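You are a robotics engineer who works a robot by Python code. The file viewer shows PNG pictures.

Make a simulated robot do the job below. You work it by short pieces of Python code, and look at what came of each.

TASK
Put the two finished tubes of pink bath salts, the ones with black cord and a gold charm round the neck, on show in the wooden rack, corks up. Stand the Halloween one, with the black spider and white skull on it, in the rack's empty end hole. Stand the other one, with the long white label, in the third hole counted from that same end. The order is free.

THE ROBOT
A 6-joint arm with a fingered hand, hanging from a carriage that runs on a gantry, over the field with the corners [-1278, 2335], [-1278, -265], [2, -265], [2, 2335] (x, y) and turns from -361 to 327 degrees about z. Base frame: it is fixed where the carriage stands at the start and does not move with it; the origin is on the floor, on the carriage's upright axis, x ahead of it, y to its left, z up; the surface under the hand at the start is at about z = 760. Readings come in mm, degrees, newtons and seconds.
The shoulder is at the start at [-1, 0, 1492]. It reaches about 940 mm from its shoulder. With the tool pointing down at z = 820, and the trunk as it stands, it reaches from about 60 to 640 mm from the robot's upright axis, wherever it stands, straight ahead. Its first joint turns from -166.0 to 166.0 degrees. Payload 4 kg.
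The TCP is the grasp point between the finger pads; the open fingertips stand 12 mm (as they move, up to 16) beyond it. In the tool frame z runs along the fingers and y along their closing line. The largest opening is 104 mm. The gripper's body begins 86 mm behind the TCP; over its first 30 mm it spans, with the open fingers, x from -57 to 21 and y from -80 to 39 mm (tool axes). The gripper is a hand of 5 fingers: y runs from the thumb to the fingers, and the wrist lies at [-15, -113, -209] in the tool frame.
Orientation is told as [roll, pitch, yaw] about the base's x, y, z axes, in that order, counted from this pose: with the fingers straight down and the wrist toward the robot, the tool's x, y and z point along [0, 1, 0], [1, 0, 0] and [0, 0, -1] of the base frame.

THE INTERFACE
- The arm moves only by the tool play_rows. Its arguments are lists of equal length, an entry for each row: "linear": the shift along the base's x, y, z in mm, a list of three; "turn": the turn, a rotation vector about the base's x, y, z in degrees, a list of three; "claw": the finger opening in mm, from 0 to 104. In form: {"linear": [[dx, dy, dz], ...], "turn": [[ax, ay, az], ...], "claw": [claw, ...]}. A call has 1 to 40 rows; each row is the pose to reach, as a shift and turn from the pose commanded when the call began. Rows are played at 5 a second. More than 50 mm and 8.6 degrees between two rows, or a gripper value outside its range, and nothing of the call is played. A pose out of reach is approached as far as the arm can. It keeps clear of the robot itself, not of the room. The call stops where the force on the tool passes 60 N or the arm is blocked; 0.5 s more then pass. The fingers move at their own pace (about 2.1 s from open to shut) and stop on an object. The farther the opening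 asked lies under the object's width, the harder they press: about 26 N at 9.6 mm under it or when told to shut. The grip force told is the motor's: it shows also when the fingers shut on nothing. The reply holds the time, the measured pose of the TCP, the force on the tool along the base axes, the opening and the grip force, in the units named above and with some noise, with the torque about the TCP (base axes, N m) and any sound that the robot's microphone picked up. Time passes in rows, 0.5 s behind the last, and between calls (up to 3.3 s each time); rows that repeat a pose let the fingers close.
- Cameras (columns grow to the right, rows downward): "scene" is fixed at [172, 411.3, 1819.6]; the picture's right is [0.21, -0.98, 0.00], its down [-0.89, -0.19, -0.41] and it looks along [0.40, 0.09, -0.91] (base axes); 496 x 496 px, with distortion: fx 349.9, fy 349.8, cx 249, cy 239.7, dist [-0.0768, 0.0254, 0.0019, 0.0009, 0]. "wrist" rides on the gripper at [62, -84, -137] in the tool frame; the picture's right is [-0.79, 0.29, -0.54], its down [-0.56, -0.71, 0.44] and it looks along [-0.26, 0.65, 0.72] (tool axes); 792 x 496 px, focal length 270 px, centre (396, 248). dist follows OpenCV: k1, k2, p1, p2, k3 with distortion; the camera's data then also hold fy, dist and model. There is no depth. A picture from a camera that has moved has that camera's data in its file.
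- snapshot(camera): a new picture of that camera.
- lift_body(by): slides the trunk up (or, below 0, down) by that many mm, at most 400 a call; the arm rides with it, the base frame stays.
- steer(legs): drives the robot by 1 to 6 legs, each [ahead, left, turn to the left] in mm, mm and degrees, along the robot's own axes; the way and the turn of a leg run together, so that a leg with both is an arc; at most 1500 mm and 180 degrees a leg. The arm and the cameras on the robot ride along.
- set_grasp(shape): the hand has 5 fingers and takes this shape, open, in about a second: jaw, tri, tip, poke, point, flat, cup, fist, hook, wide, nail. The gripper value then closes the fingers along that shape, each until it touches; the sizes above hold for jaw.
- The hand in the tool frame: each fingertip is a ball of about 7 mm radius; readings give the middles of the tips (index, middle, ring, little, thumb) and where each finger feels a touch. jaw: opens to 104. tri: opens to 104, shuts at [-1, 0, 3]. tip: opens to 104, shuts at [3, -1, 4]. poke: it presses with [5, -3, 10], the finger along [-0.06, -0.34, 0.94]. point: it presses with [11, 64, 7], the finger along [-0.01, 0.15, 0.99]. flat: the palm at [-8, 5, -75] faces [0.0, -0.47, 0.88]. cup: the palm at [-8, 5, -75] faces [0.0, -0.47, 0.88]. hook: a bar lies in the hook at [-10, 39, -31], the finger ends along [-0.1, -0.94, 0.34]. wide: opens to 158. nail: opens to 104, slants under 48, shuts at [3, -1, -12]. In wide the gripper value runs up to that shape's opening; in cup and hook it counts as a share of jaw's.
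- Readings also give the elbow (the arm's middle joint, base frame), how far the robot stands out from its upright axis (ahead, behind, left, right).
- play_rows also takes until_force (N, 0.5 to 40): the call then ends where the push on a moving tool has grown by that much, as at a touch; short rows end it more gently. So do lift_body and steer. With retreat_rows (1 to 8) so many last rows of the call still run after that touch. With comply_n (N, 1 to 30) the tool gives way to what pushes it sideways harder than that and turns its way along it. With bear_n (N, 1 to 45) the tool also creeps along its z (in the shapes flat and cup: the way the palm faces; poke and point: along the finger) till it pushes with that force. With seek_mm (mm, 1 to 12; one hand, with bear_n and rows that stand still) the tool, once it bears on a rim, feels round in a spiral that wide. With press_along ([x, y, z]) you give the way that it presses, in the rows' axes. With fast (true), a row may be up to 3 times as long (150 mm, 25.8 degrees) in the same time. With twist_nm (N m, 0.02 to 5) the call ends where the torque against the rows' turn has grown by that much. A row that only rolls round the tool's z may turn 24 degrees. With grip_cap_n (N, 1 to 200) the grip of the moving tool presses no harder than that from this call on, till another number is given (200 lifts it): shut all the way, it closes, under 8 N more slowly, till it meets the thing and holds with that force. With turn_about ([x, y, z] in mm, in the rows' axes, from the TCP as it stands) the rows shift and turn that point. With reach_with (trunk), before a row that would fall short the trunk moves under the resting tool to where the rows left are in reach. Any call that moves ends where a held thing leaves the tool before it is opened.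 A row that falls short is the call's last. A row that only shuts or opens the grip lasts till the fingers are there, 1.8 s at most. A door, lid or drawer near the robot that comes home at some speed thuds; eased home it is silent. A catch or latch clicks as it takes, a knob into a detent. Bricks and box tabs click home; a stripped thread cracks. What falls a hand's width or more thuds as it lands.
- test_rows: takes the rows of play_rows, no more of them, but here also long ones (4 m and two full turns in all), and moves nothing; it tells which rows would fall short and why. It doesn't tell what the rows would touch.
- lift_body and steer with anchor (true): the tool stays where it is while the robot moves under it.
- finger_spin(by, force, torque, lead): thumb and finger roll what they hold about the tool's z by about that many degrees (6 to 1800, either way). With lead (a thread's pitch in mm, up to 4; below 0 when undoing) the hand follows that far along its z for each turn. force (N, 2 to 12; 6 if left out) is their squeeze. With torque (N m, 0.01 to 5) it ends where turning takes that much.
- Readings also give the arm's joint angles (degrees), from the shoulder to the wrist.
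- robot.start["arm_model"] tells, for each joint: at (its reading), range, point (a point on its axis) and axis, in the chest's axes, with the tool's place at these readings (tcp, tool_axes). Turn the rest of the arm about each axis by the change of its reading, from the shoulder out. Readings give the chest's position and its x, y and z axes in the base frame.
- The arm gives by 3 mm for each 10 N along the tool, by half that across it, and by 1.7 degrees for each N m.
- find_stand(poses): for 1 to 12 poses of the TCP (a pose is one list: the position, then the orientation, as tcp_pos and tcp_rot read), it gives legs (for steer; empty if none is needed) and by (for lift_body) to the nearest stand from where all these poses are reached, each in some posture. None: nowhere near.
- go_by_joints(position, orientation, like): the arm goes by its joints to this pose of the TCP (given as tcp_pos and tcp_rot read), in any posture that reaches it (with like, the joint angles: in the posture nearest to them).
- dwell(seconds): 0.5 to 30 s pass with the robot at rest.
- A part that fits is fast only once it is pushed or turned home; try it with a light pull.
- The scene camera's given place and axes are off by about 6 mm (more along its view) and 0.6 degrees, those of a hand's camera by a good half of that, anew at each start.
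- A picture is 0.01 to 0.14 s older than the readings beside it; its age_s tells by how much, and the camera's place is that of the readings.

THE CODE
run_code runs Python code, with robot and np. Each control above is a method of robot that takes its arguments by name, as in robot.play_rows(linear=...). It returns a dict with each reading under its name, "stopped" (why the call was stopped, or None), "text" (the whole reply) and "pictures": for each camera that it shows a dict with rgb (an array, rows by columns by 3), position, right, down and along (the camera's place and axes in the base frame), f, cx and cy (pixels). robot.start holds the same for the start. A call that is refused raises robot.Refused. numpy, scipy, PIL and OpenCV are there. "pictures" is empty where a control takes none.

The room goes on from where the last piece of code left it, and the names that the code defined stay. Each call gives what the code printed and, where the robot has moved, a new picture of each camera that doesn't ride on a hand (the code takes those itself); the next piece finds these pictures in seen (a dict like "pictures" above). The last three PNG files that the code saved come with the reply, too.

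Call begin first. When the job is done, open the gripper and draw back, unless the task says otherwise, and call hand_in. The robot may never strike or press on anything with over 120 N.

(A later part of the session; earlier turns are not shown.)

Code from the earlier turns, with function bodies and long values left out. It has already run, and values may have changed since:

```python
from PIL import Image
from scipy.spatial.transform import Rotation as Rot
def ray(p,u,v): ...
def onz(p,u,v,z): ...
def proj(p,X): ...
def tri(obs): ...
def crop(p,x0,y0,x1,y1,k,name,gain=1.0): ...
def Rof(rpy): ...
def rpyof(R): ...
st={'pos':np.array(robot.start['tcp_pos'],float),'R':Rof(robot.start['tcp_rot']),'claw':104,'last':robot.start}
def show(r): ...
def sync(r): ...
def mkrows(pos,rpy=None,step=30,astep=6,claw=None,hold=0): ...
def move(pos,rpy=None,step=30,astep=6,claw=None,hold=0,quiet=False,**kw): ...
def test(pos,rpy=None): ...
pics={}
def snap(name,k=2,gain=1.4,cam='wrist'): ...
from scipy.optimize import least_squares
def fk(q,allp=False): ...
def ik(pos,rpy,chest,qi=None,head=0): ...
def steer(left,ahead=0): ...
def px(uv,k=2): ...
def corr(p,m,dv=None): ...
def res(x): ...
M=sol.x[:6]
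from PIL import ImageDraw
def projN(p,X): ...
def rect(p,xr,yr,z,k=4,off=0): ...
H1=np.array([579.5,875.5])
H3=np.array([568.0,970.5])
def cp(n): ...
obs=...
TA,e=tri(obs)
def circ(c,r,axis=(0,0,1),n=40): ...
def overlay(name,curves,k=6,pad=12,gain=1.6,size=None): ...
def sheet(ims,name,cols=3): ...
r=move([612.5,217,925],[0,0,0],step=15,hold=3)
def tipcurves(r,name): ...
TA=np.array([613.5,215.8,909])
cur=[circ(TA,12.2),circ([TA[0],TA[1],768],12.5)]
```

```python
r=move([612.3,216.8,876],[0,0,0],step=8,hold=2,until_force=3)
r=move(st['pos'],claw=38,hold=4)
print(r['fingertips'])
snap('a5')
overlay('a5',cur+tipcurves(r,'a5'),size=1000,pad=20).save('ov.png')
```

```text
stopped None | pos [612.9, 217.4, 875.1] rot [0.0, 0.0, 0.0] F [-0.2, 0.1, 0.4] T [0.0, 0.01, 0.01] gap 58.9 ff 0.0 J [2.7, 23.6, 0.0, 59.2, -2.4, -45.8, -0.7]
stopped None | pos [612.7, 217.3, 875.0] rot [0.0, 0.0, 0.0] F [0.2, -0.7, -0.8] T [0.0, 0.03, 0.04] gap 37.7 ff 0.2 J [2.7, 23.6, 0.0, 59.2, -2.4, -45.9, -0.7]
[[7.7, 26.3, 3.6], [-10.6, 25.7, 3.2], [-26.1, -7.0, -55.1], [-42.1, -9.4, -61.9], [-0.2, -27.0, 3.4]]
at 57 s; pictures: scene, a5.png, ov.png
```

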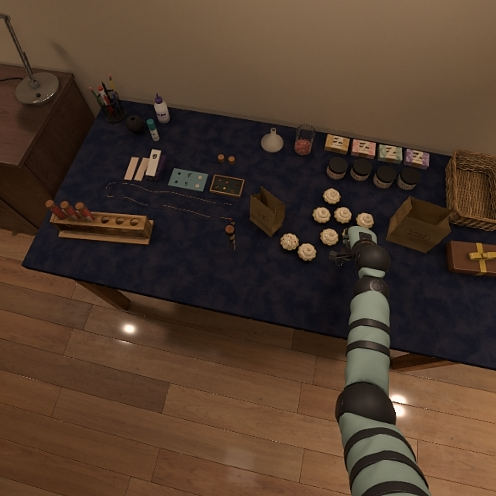

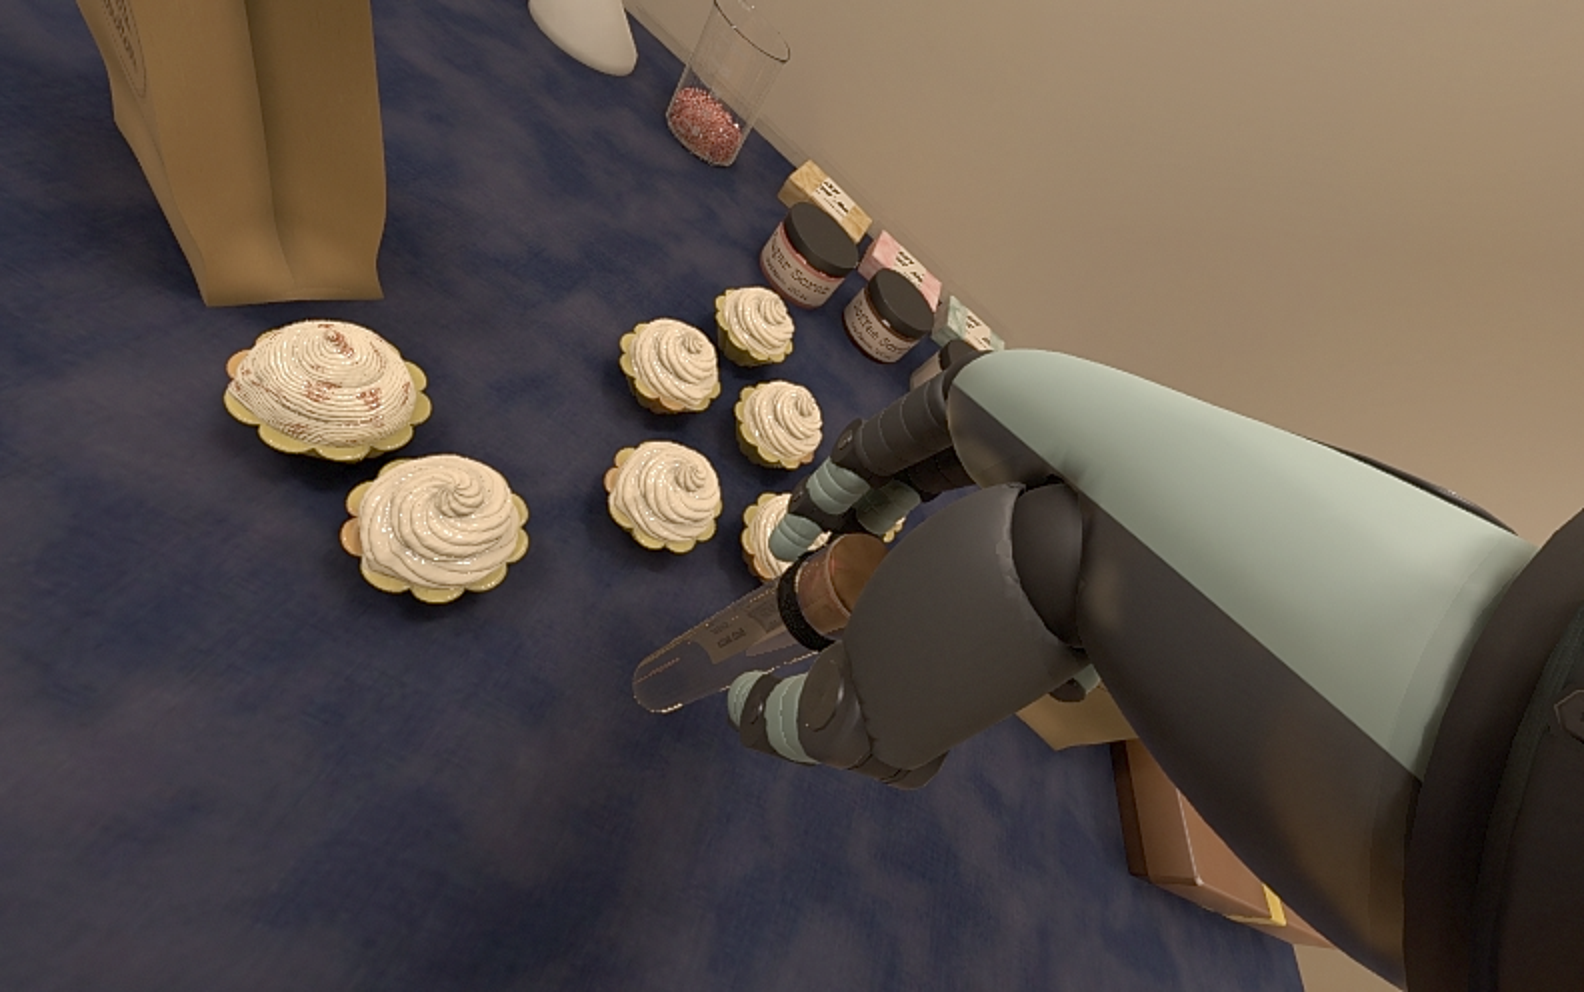

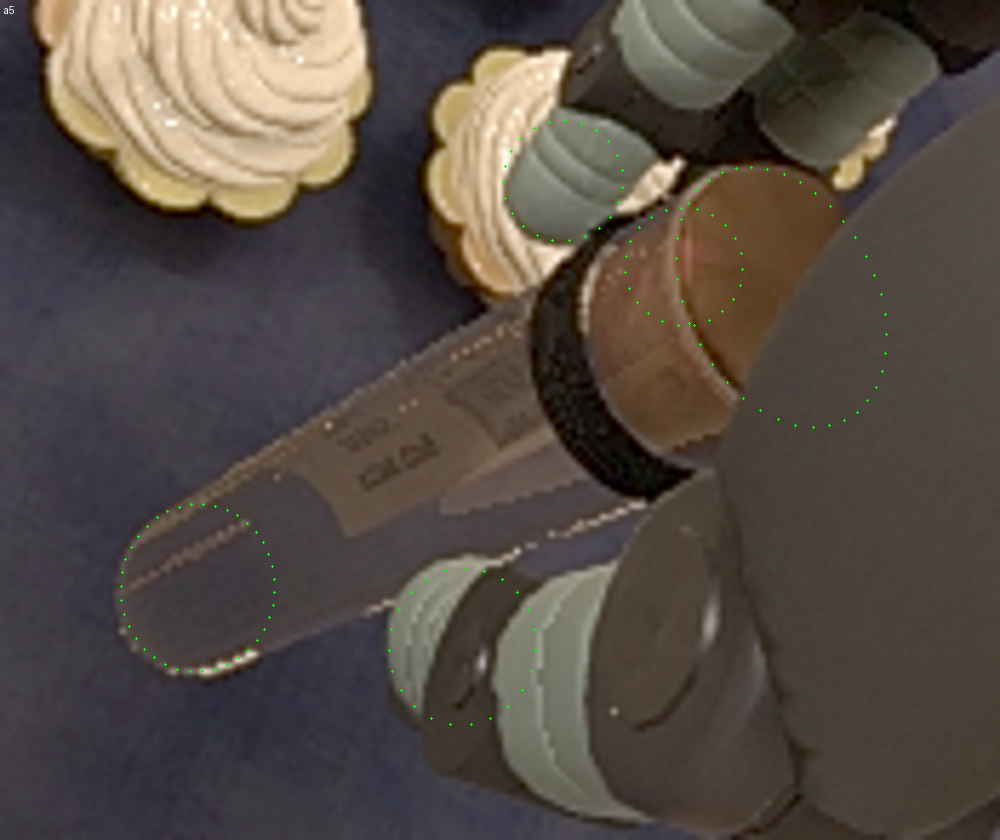

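```python
r=move(st['pos'],claw=0,hold=8,grip_cap_n=5)
print(r['text'])
r=move(st['pos'],claw=0,hold=4,grip_cap_n=14)
print(r['text'])
snap('a6')
overlay('a6',cur+tipcurves(r,'a6'),size=1000,pad=20).save('ov.png')
```

```text
stopped None | pos [612.7, 217.4, 874.9] rot [0.0, 0.0, 0.0] F [0.4, 0.4, -0.2] T [0.03, -0.01, 0.0] gap 18.0 ff 4.9 J [2.7, 23.6, 0.0, 59.2, -2.4, -45.8, -0.7]
time_s: 59.4
tcp_pos: [612.7, 217.4, 874.9]
tcp_rot: [0.0, 0.0, 0.0]
contact_force: [0.4, 0.4, -0.2]
mean force: [-0.04, -0.01, 0.16]
torque: [0.03, -0.01, 0.0]
finger_gap: 18.0
finger_force: 4.9
shape: tri
fingertips: [[7.0, 14.7, 3.3], [-9.7, 15.2, 4.5], [-27.3, -4.9, -64.0], [-42.0, -7.9, -68.9], [1.0, -19.9, 3.7]]
touch: [[3.4, 10.1, 3.6], [-6.7, 9.9, 4.0], -, -, [0.7, -14.1, 2.9]]
joint angles: [2.7, 23.6, 0.0, 59.2, -2.4, -45.8, -0.7]
elbow: [183.5, 215.5, 1163.4]
joints allow a turn about the tool's z of: [50.0, -40.0]
trunk travel left (down, up): [-522.0, 76.0]
robot x, y, heading: [-1.3, 223.7, -0.2]
stands out: [669.0, 94.0, 118.0, 94.0]
chest position: [-1.1, 224.6, 1491.6]
chest axes: [[1.0, -0.0033, 0.0], [0.0033, 1.0, 0.0], [0.0, 0.0, 1.0]]
stopped None | pos [612.7, 217.3, 875.0] rot [0.0, 0.0, 0.0] F [0.7, -0.7, -0.3] T [-0.01, 0.02, 0.0] gap 16.6 ff 13.9 J [2.7, 23.6, 0.0, 59.2, -2.4, -45.8, -0.7]
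time_s: 60.5
tcp_pos: [612.7, 217.3, 875.0]
tcp_rot: [0.0, 0.0, 0.0]
contact_force: [0.7, -0.7, -0.3]
mean force: [0.02, -0.01, 0.1]
torque: [-0.01, 0.02, 0.0]
finger_gap: 16.6
finger_force: 13.9
shape: tri
fingertips: [[7.1, 13.9, 4.2], [-9.5, 14.1, 3.4], [-27.1, -5.5, -66.1], [-42.5, -7.4, -69.4], [0.1, -18.0, 2.7]]
touch: [[4.8, 11.5, 4.8], [-7.6, 11.6, 3.4], -, -, [0.3, -13.0, 2.9]]
joint angles: [2.7, 23.6, 0.0, 59.2, -2.4, -45.8, -0.7]
elbow: [185.0, 214.4, 1161.6]
joints allow a turn about the tool's z of: [50.0, -40.0]
trunk travel left (down, up): [-522.0, 76.0]
robot x, y, heading: [-1.3, 223.7, -0.2]
stands out: [668.0, 94.0, 118.0, 94.0]
chest position: [-1.1, 224.6, 1491.6]
chest axes: [[1.0, -0.0033, 0.0], [0.0033, 1.0, 0.0], [0.0, 0.0, 1.0]]
at 61 s; pictures: scene, a6.png, ov.png
```

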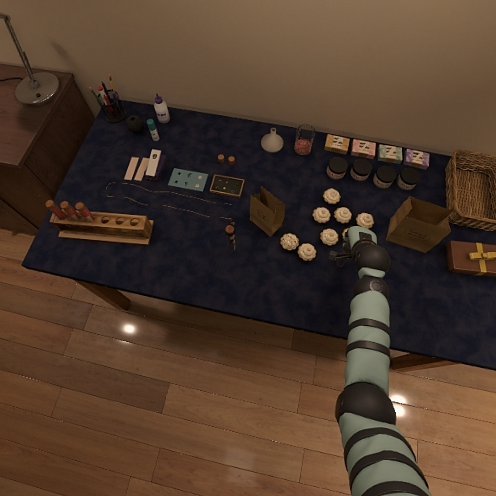

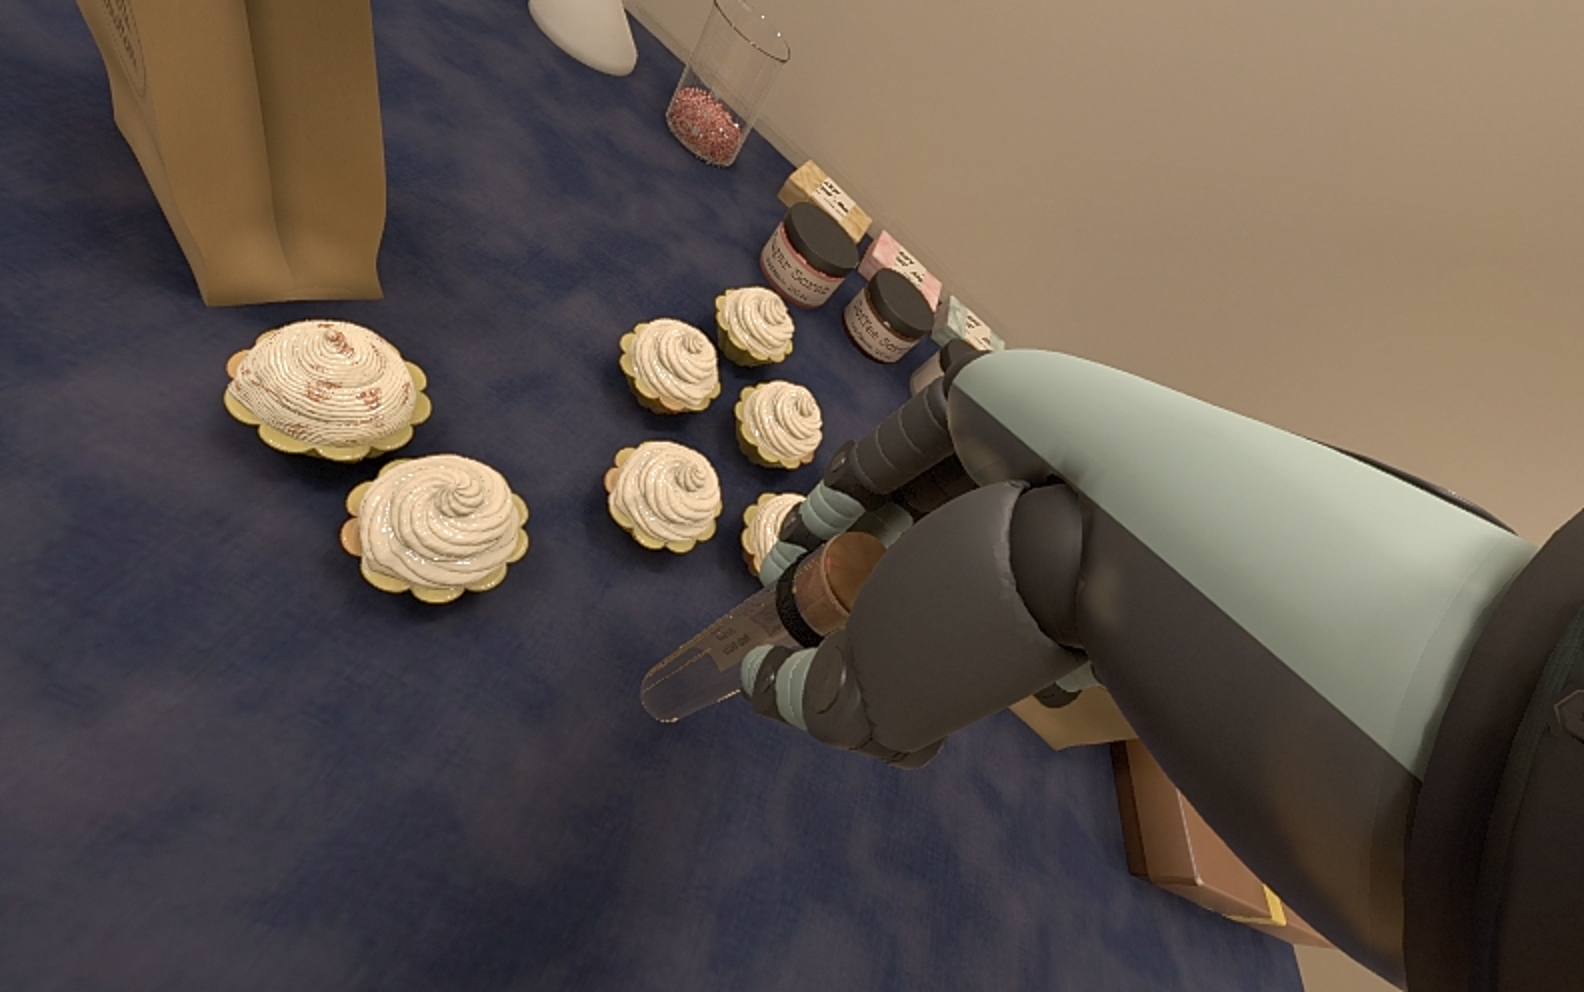

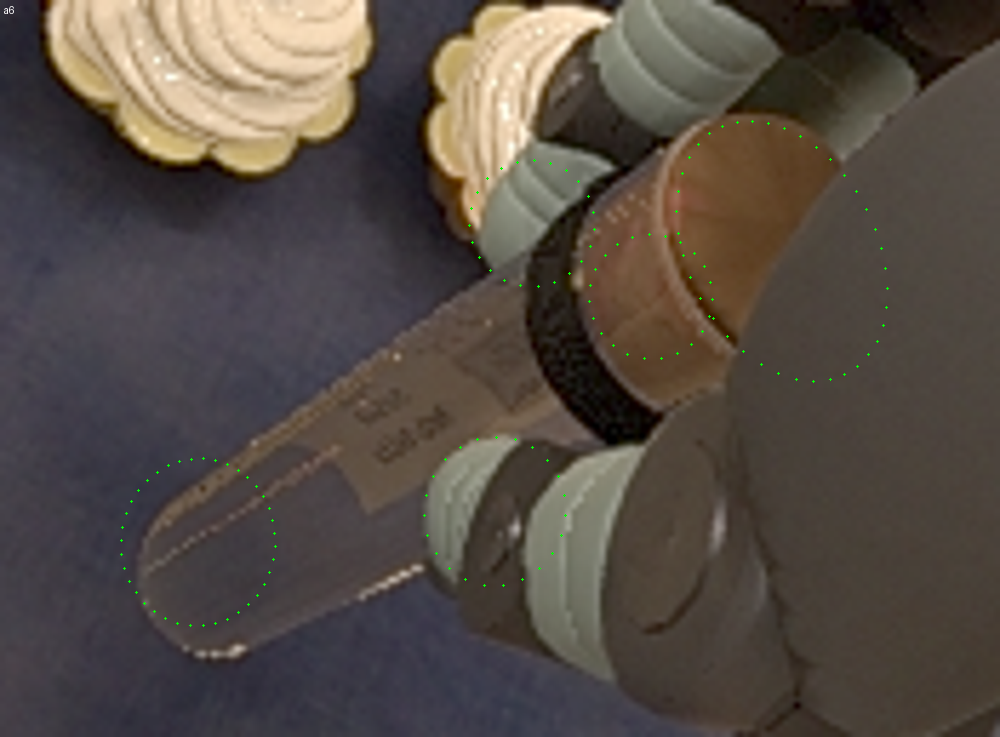

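```python
r=move([612.3,216.8,900],[0,0,0],step=8,hold=3)
print(robot.dwell(seconds=1)['text'])
r=move([560,216.8,1030],[0,0,0],step=20,hold=3)
snap('a7')
crop(pics['a7'],305,255,465,375,8,'c.png',1.8)
print(r['text'])
```

```text
stopped None | pos [612.5, 217.0, 900.0] rot [0.0, 0.1, 0.0] F [-0.8, -0.4, -0.3] T [-0.04, -0.04, -0.02] gap 16.6 ff 14.3 J [2.8, 22.6, 0.0, 65.2, -2.7, -50.9, -0.4]
time_s: 62.8
tcp_pos: [612.7, 217.0, 900.1]
tcp_rot: [0.0, 0.0, 0.0]
contact_force: [0.1, 0.1, -0.9]
mean force: [-0.22, 0.21, -0.24]
torque: [-0.01, 0.01, 0.01]
finger_gap: 16.0
finger_force: 14.2
shape: tri
fingertips: [[6.4, 14.8, 5.0], [-9.5, 14.1, 3.4], [-27.6, -4.1, -66.0], [-42.5, -7.4, -70.5], [0.6, -17.9, 2.8]]
touch: [[5.0, 11.1, 4.3], [-7.1, 10.3, 3.3], -, -, [0.9, -13.1, 2.8]]
joint angles: [2.8, 22.6, 0.0, 65.2, -2.7, -50.9, -0.4]
elbow: [178.8, 216.8, 1157.7]
trunk travel left (down, up): [-522.0, 76.0]
robot x, y, heading: [-1.3, 223.7, -0.2]
stands out: [668.0, 94.0, 118.0, 94.0]
chest position: [-1.1, 224.6, 1491.6]
chest axes: [[1.0, -0.0033, 0.0], [0.0033, 1.0, 0.0], [0.0, 0.0, 1.0]]
stopped None | pos [561.1, 217.2, 1031.2] rot [0.0, 0.1, 0.0] F [0.0, 0.8, 0.7] T [-0.04, -0.03, 0.0] gap 14.9 ff 13.9 J [5.1, 16.3, 0.0, 98.1, -14.2, -77.2, 9.5]
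time_s: 65.9
tcp_pos: [561.1, 217.2, 1031.2]
tcp_rot: [0.0, 0.1, 0.0]
contact_force: [0.0, 0.8, 0.7]
mean force: [-0.13, -0.06, -0.06]
torque: [-0.04, -0.03, 0.0]
finger_gap: 14.9
finger_force: 13.9
shape: tri
fingertips: [[7.4, 13.7, 4.5], [-9.5, 14.1, 3.4], [-27.6, -4.1, -66.0], [-42.5, -7.4, -70.5], [0.6, -17.9, 2.8]]
touch: [[5.2, 10.8, 4.0], [-7.1, 9.8, 4.4], -, -, [0.9, -13.1, 3.3]]
joint angles: [5.1, 16.3, 0.0, 98.1, -14.2, -77.2, 9.5]
elbow: [137.2, 210.3, 1140.2]
joints allow a turn about the tool's z of: [0.0, 0.0]
trunk travel left (down, up): [-522.0, 76.0]
robot x, y, heading: [-1.3, 223.7, -0.2]
stands out: [616.0, 94.0, 118.0, 94.0]
chest position: [-1.1, 224.6, 1491.6]
chest axes: [[1.0, -0.0033, -0.0001], [0.0033, 1.0, 0.0], [0.0001, 0.0, 1.0]]
at 66 s; pictures: scene, a7.png, c.png
```

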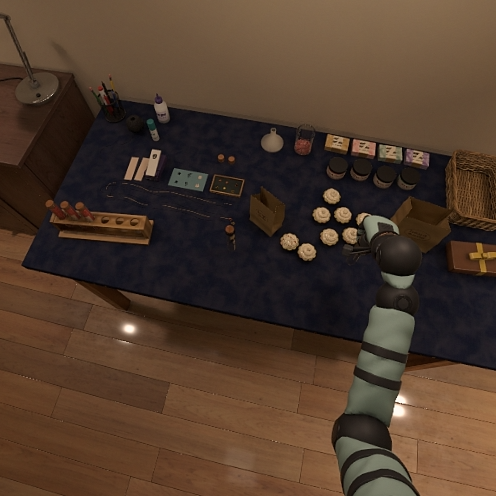

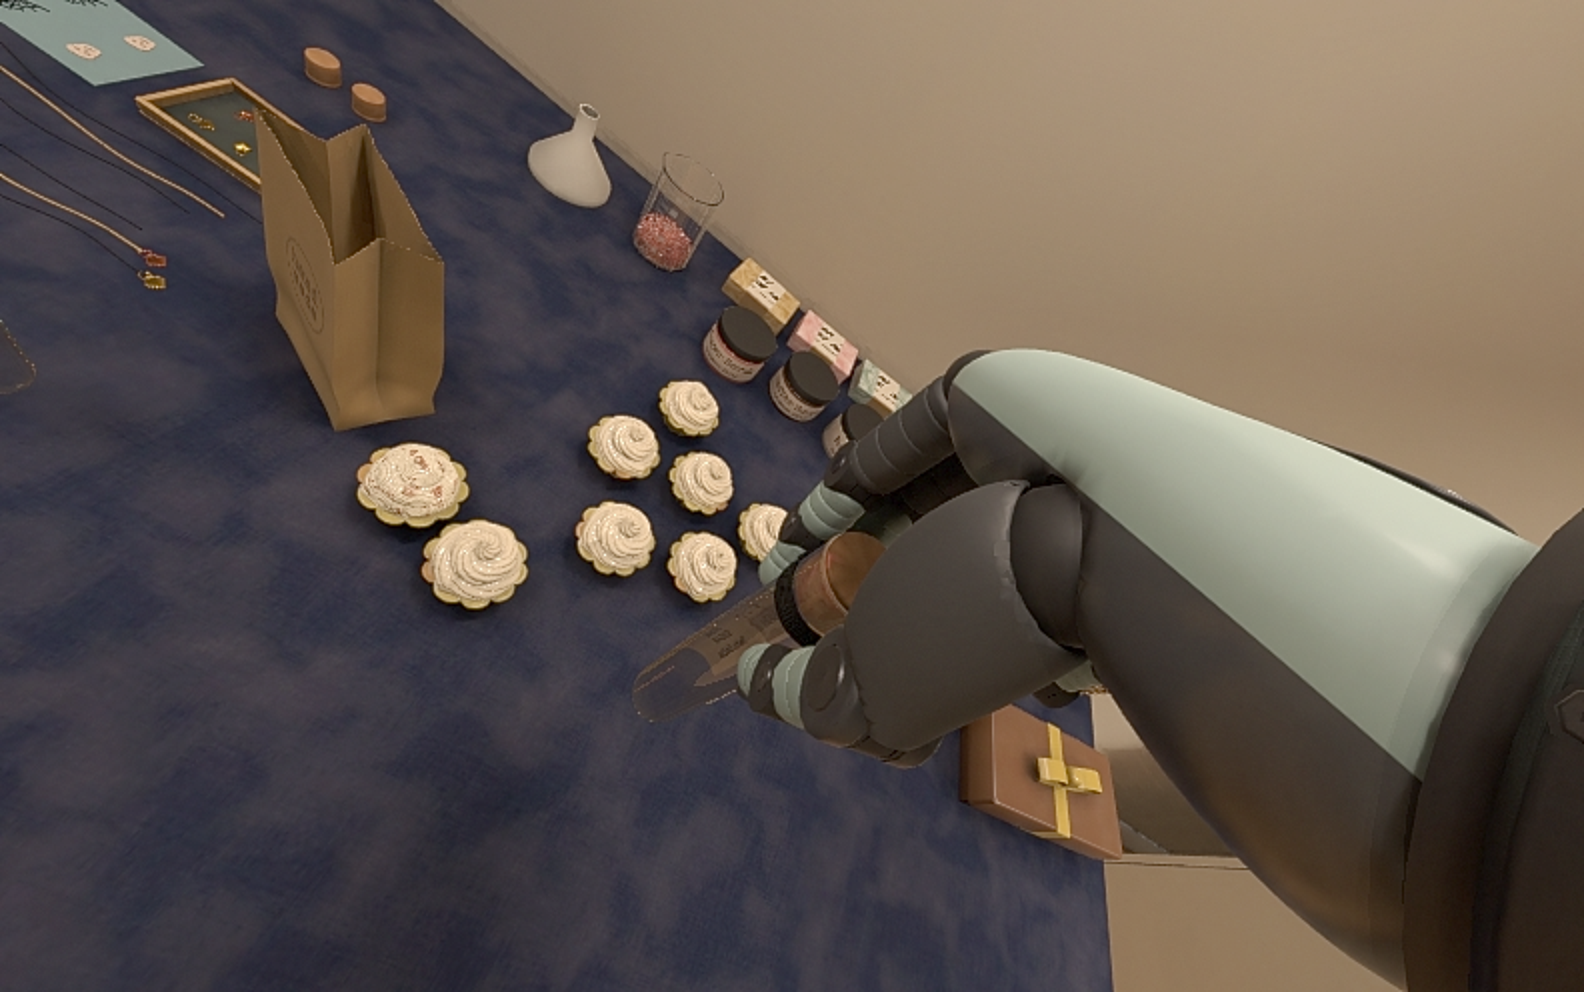

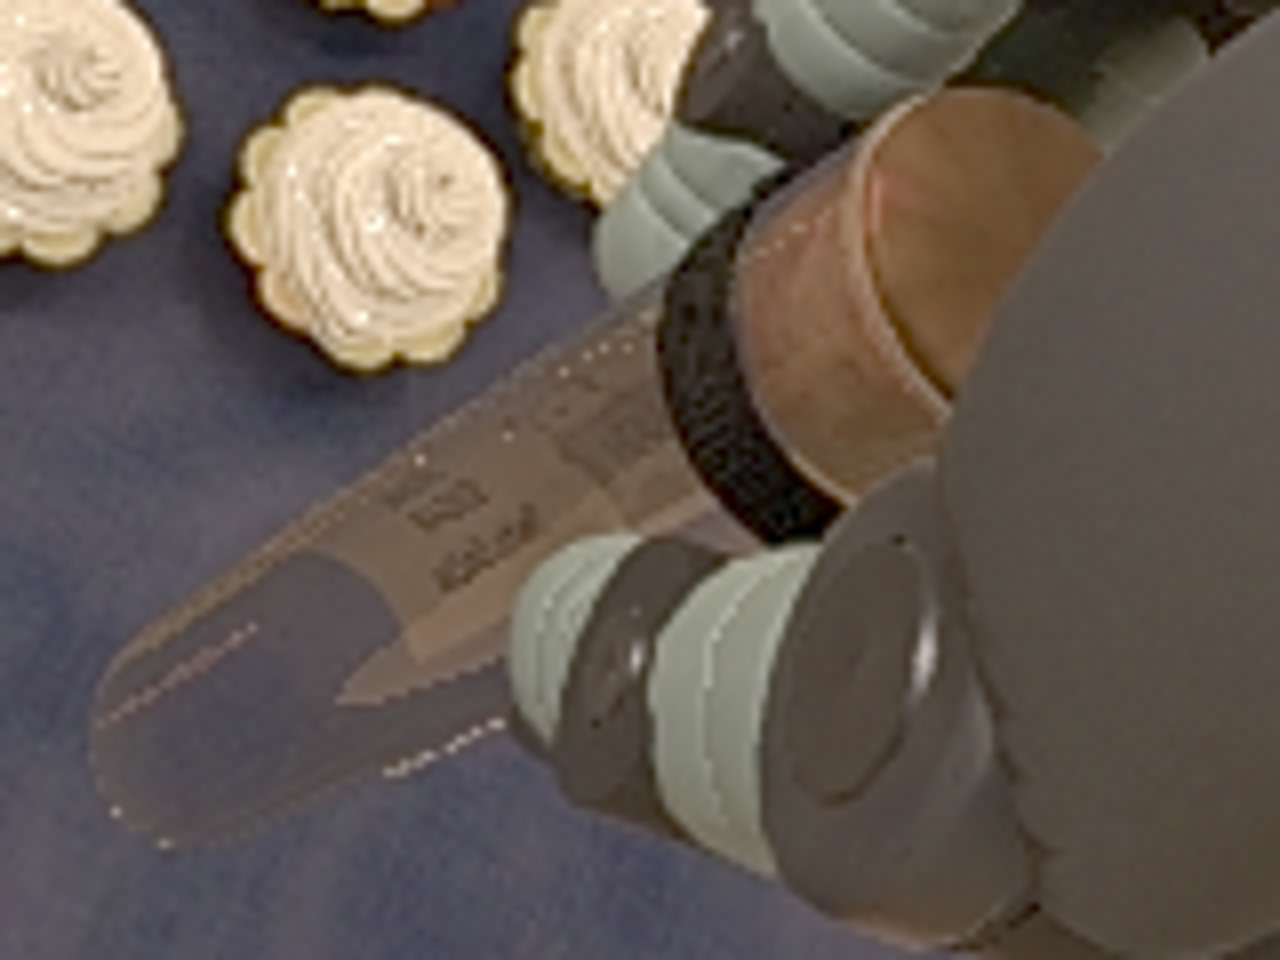

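```python
r=move([530,217,1025],[0,0,0],step=20)
r=robot.lift_body(by=30);sync(r);show(r)
steer(715)
snap('a8')
crop(pics['a8'],305,255,465,375,8,'c.png',1.8)
print(st['last']['fingertips'])
```

```text
stopped None | pos [531.5, 216.9, 1025.0] rot [-0.1, 0.0, 0.0] F [-0.4, 0.5, -0.3] T [0.0, -0.04, -0.02] gap 14.8 ff 13.9 J [6.1, 11.7, 0.0, 103.5, -17.9, -77.8, 12.3]
stopped None | pos [533.0, 218.1, 1055.2] rot [-0.1, 0.0, 0.0] F [-0.2, -0.1, -1.0] T [-0.01, 0.02, 0.01] gap 14.8 ff 14.0 J [6.4, 12.1, 0.0, 103.7, -19.6, -78.4, 13.7]
stopped None | pos [532.4, 947.2, 1055.9] rot [-0.2, 0.2, 0.3] F [-0.1, 0.0, -0.4] T [0.0, -0.01, 0.0] gap 15.0 ff 14.0 J [6.4, 12.1, 0.0, 103.7, -19.6, -78.4, 13.8]
[-2.3, 951.3, -0.2] [-1.6, 953.4, 1518.6]
[[7.4, 13.7, 4.5], [-9.5, 14.1, 3.4], [-27.6, -4.1, -66.0], [-42.5, -7.4, -70.5], [0.8, -19.5, 2.9]]
at 72 s; pictures: scene, a8.png, c.png
```

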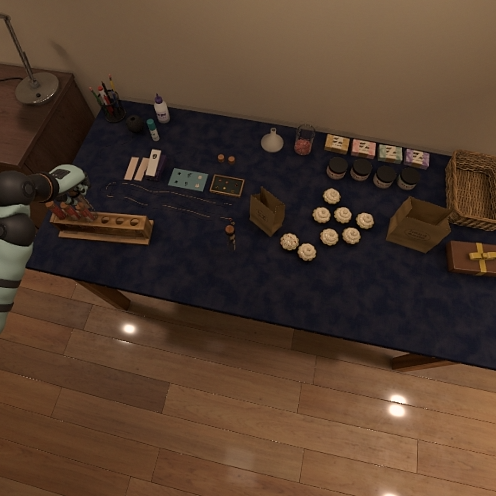

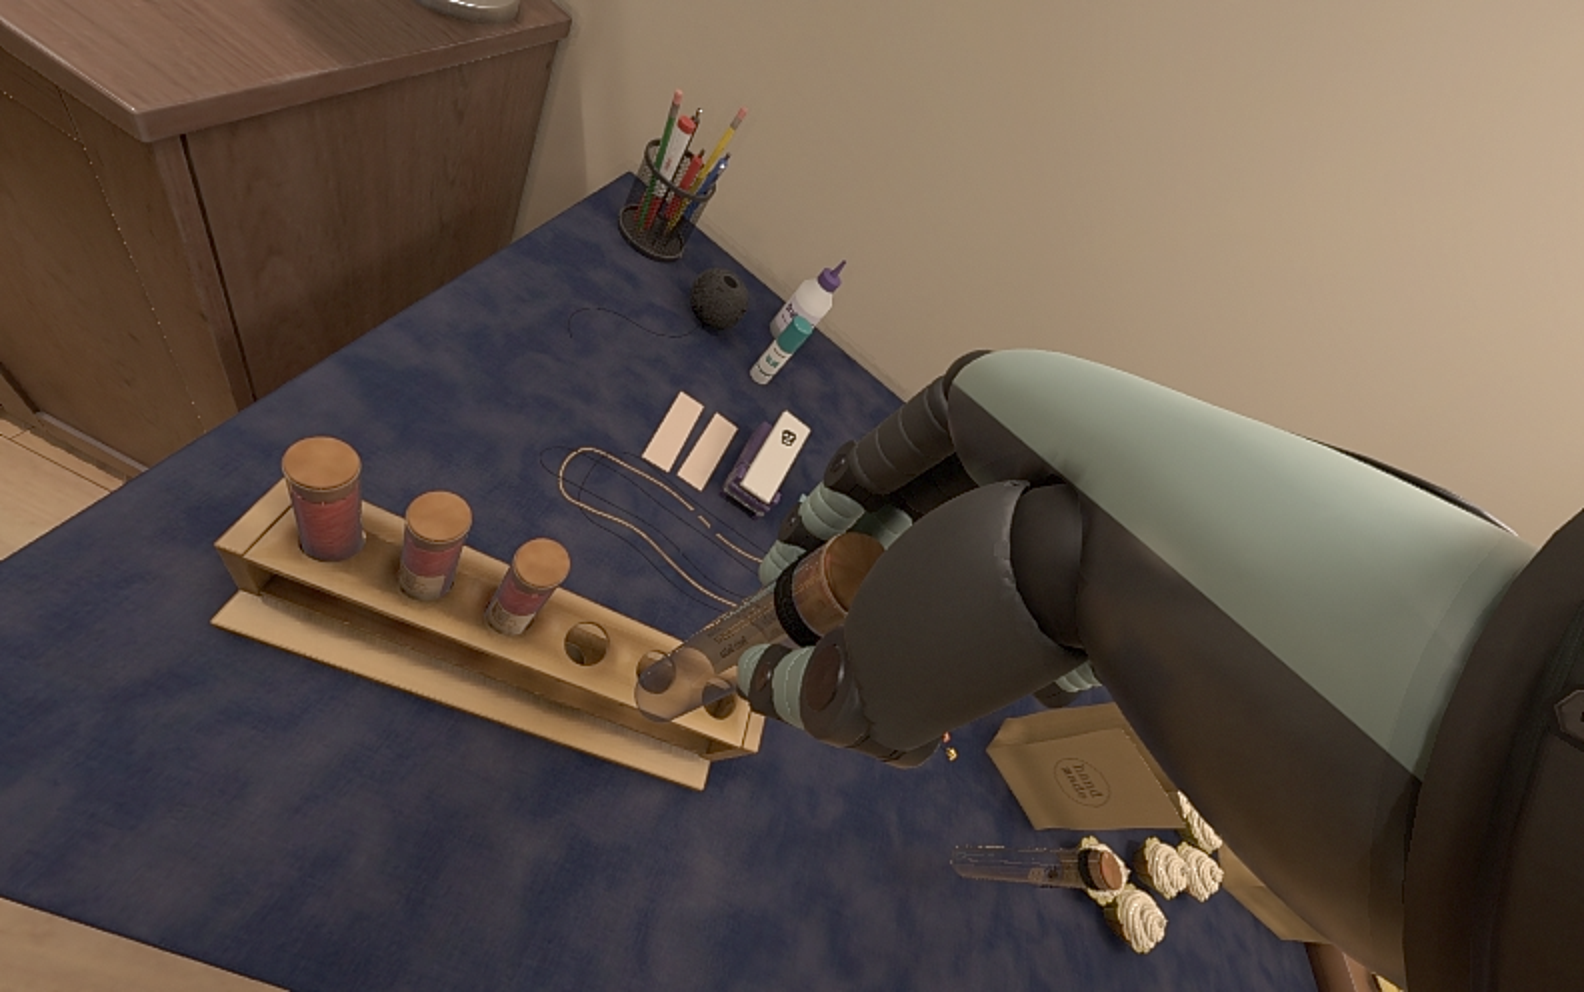

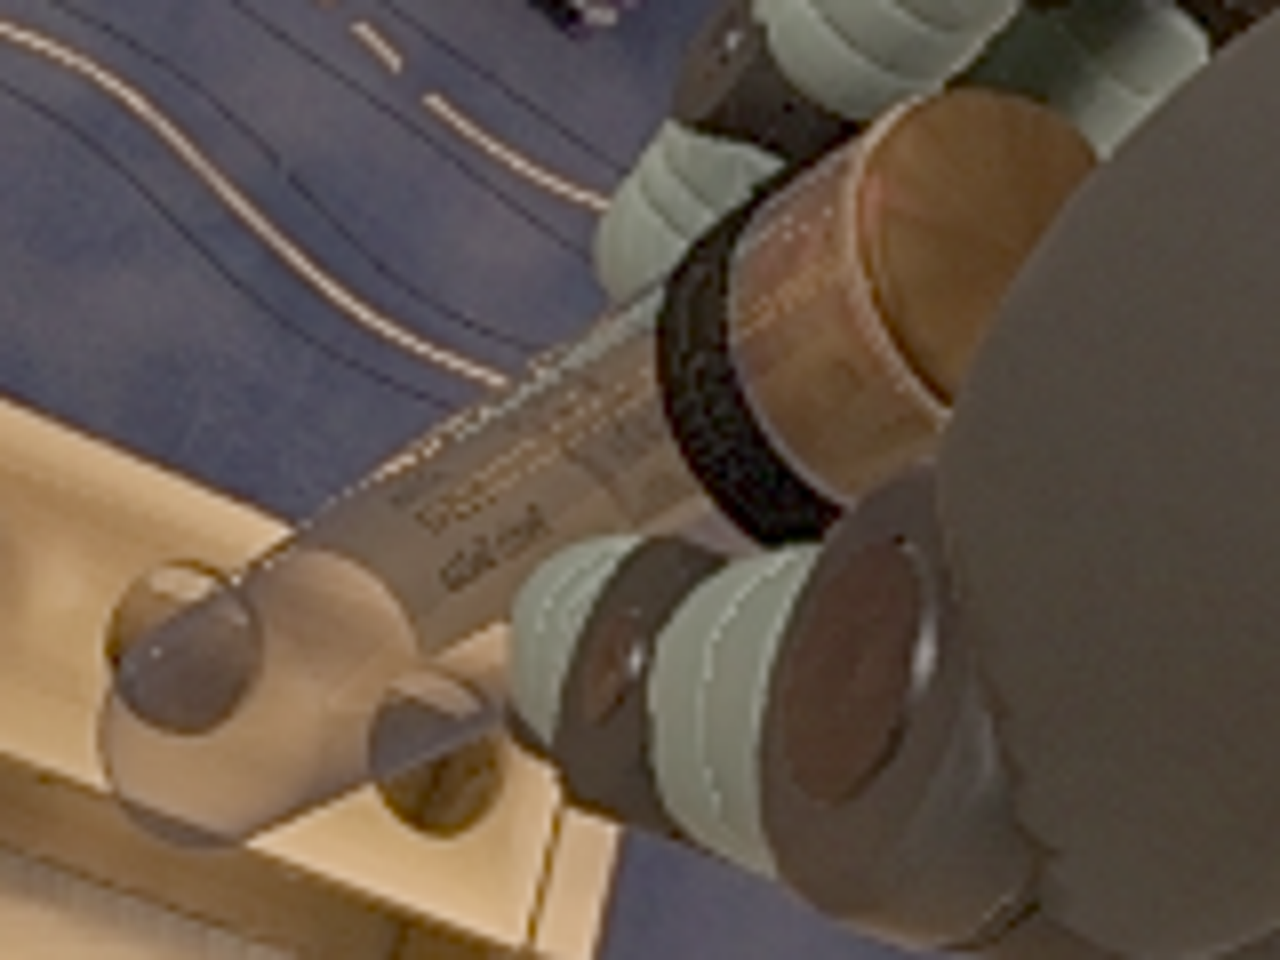

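```python
def c2p(uv,x0=305,y0=255,k=8): return (x0+uv[0]/k-.5,y0+uv[1]/k-.5)
def tool_cam(name):
    p=cp(name);R=Rof(p['rpy']);q=dict(p)
    q['position']=R.T@(p['position']-p['tcp'])
    for k in('right','down','along'): q[k]=R.T@p[k]
    return q
def fit_tube(name,side,bot,top,L=141,Rr=12.6,z0=-33.5,show_=True):
    q=tool_cam(name)
    def geo(x):
        T=x[:3];d=np.array([x[3],x[4],100.]);d/=np.linalg.norm(d);return T,d
    def f(x):
        T,d=geo(x);r=[]
        for uv in side:
            o,v=ray(q,*uv);n=np.cross(v,d);n/=np.linalg.norm(n);r.append((abs((o-T)@n)-Rr)/.4)
        for pts,C,rad in ((bot,T+d*L,Rr),(top,T,12.2)):
            for uv in pts:
                o,v=ray(q,*uv);X=o+v*((C-o)@d)/(v@d);r.append((np.linalg.norm(X-C)-rad)/.4)
        G=T+d*(3.5-T[2])/d[2]
        r+=[(G[0]+.8)/1.0,(G[1]+.3)/1.0,(T[2]-z0)/1.5]
        return np.array(r)
    s=least_squares(f,[0,0,z0,0,0]);T,d=geo(s.x)
    print('top',T,'dir',d*100,'bottom',T+d*(L+8),'res',s.fun.round(1))
    return T,d
side=[c2p(u) for u in [(300,812),(400,765),(490,722),(235,580),(330,510),(450,430),(560,360)]]
bot=[c2p(u) for u in [(97,740),(105,700),(108,790),(135,830),(185,849)]]
top=[c2p(u) for u in [(863,250),(877,170),(920,110),(975,88),(1040,103),(1085,140),(883,315),(945,395)]]
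Tt,dt=fit_tube('a8',side,bot,top)
def tube_curves(name,T,d):
    p=pics[name];R=Rof(p['rpy']);P=p['tcp']
    return [circ(P+R@T,12.2,R@d),circ(P+R@(T+d*141),12.6,R@d)]
holes=[circ([*H3,839],14),circ([*H1,839],14)]
overlay('a8',tube_curves('a8',Tt,dt)+holes,size=1200).save('ov.png')
```

```text
top [ -0.42   0.06 -34.56] dir [-1.96 -2.38 99.95] bottom [ -3.34  -3.49 114.37] res [-1.7 -1.8 -2.1 -1.7 -0.8 -1.4 -2.4  0.2 -0.8  0.7  1.3 -0.1  1.5 -0.9 -1.   0.6  1.9  1.3  1.7  0.5 -0.4 -0.5 -0.7]
at 72 s; pictures: ov.png
```

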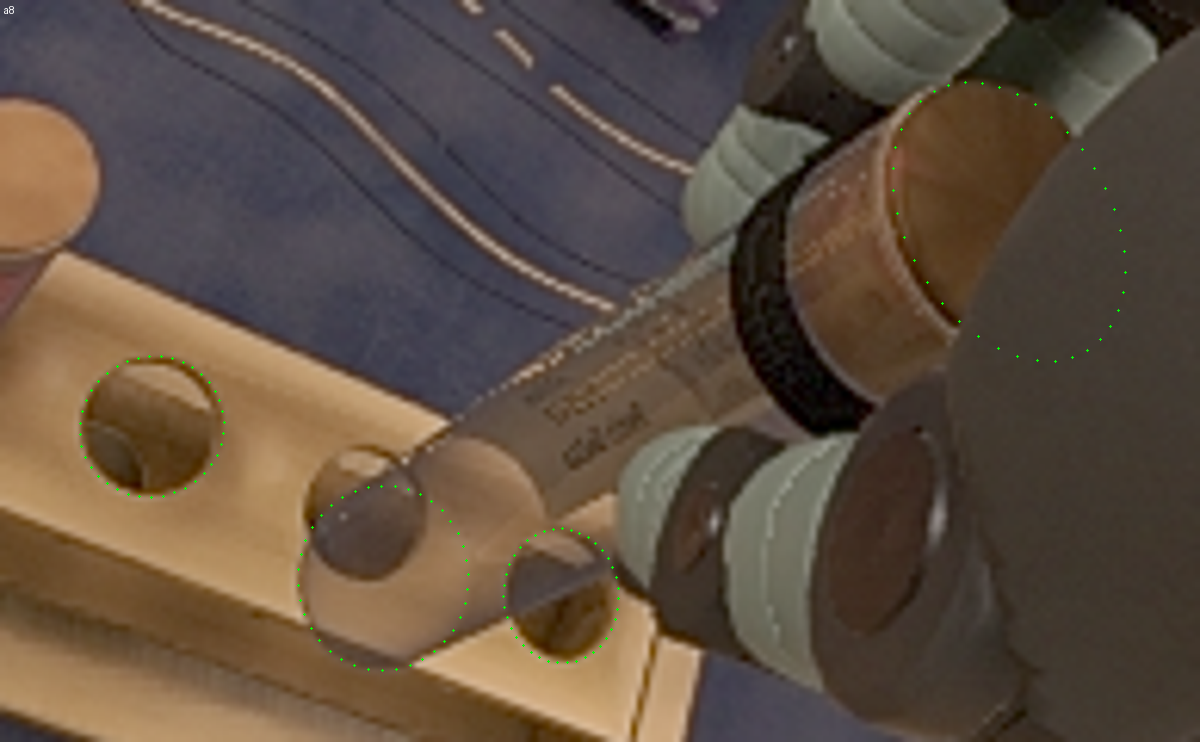

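```python
def level_rpy(d,yaw=0):
    R=Rof([0,0,yaw]);w=R@d;ax=np.cross(w,[0,0,-1]);ang=np.arcsin(np.linalg.norm(ax))
    return rpyof(Rot.from_rotvec(ax/np.linalg.norm(ax)*ang).as_matrix()@R)
rp=level_rpy(dt,0);Bt=Tt+dt*149;print(rp)
def tcp_for(b,rp,Bt): return np.array(b)-Rof(rp)@Bt
r=move(tcp_for([*H3,900],rp,Bt),rp,step=15,hold=1)
r=move(tcp_for([*H3,849],rp,Bt),rp,step=10,hold=3,until_force=3)
snap('a9')
crop(pics['a9'],285,285,405,385,10,'c.png',1.6)
overlay('a9',tube_curves('a9',Tt,dt)+holes,size=1200).save('ov.png')
R=Rof(r['tcp_rot']);print(np.array(r['tcp_pos'])+R@Bt)
```

```text
[ 1.12 -1.36 -0.01]
stopped None | pos [569.4, 970.0, 1015.2] rot [0.9, -1.4, 0.0] F [-0.3, 0.1, -0.3] T [0.02, 0.02, -0.03] gap 15.7 ff 13.5 J [0.7, 14.4, 0.0, 92.2, -3.3, -68.0, 3.1]
stopped None | pos [570.0, 971.0, 962.5] rot [0.9, -1.4, -0.1] F [0.2, 0.3, -0.9] T [-0.01, 0.0, -0.03] gap 15.2 ff 14.1 J [0.5, 13.5, 0.0, 84.1, -2.1, -59.1, 2.0]
[569.3  969.46 848.04]
at 77 s; pictures: scene, a9.png, c.png, ov.png
```

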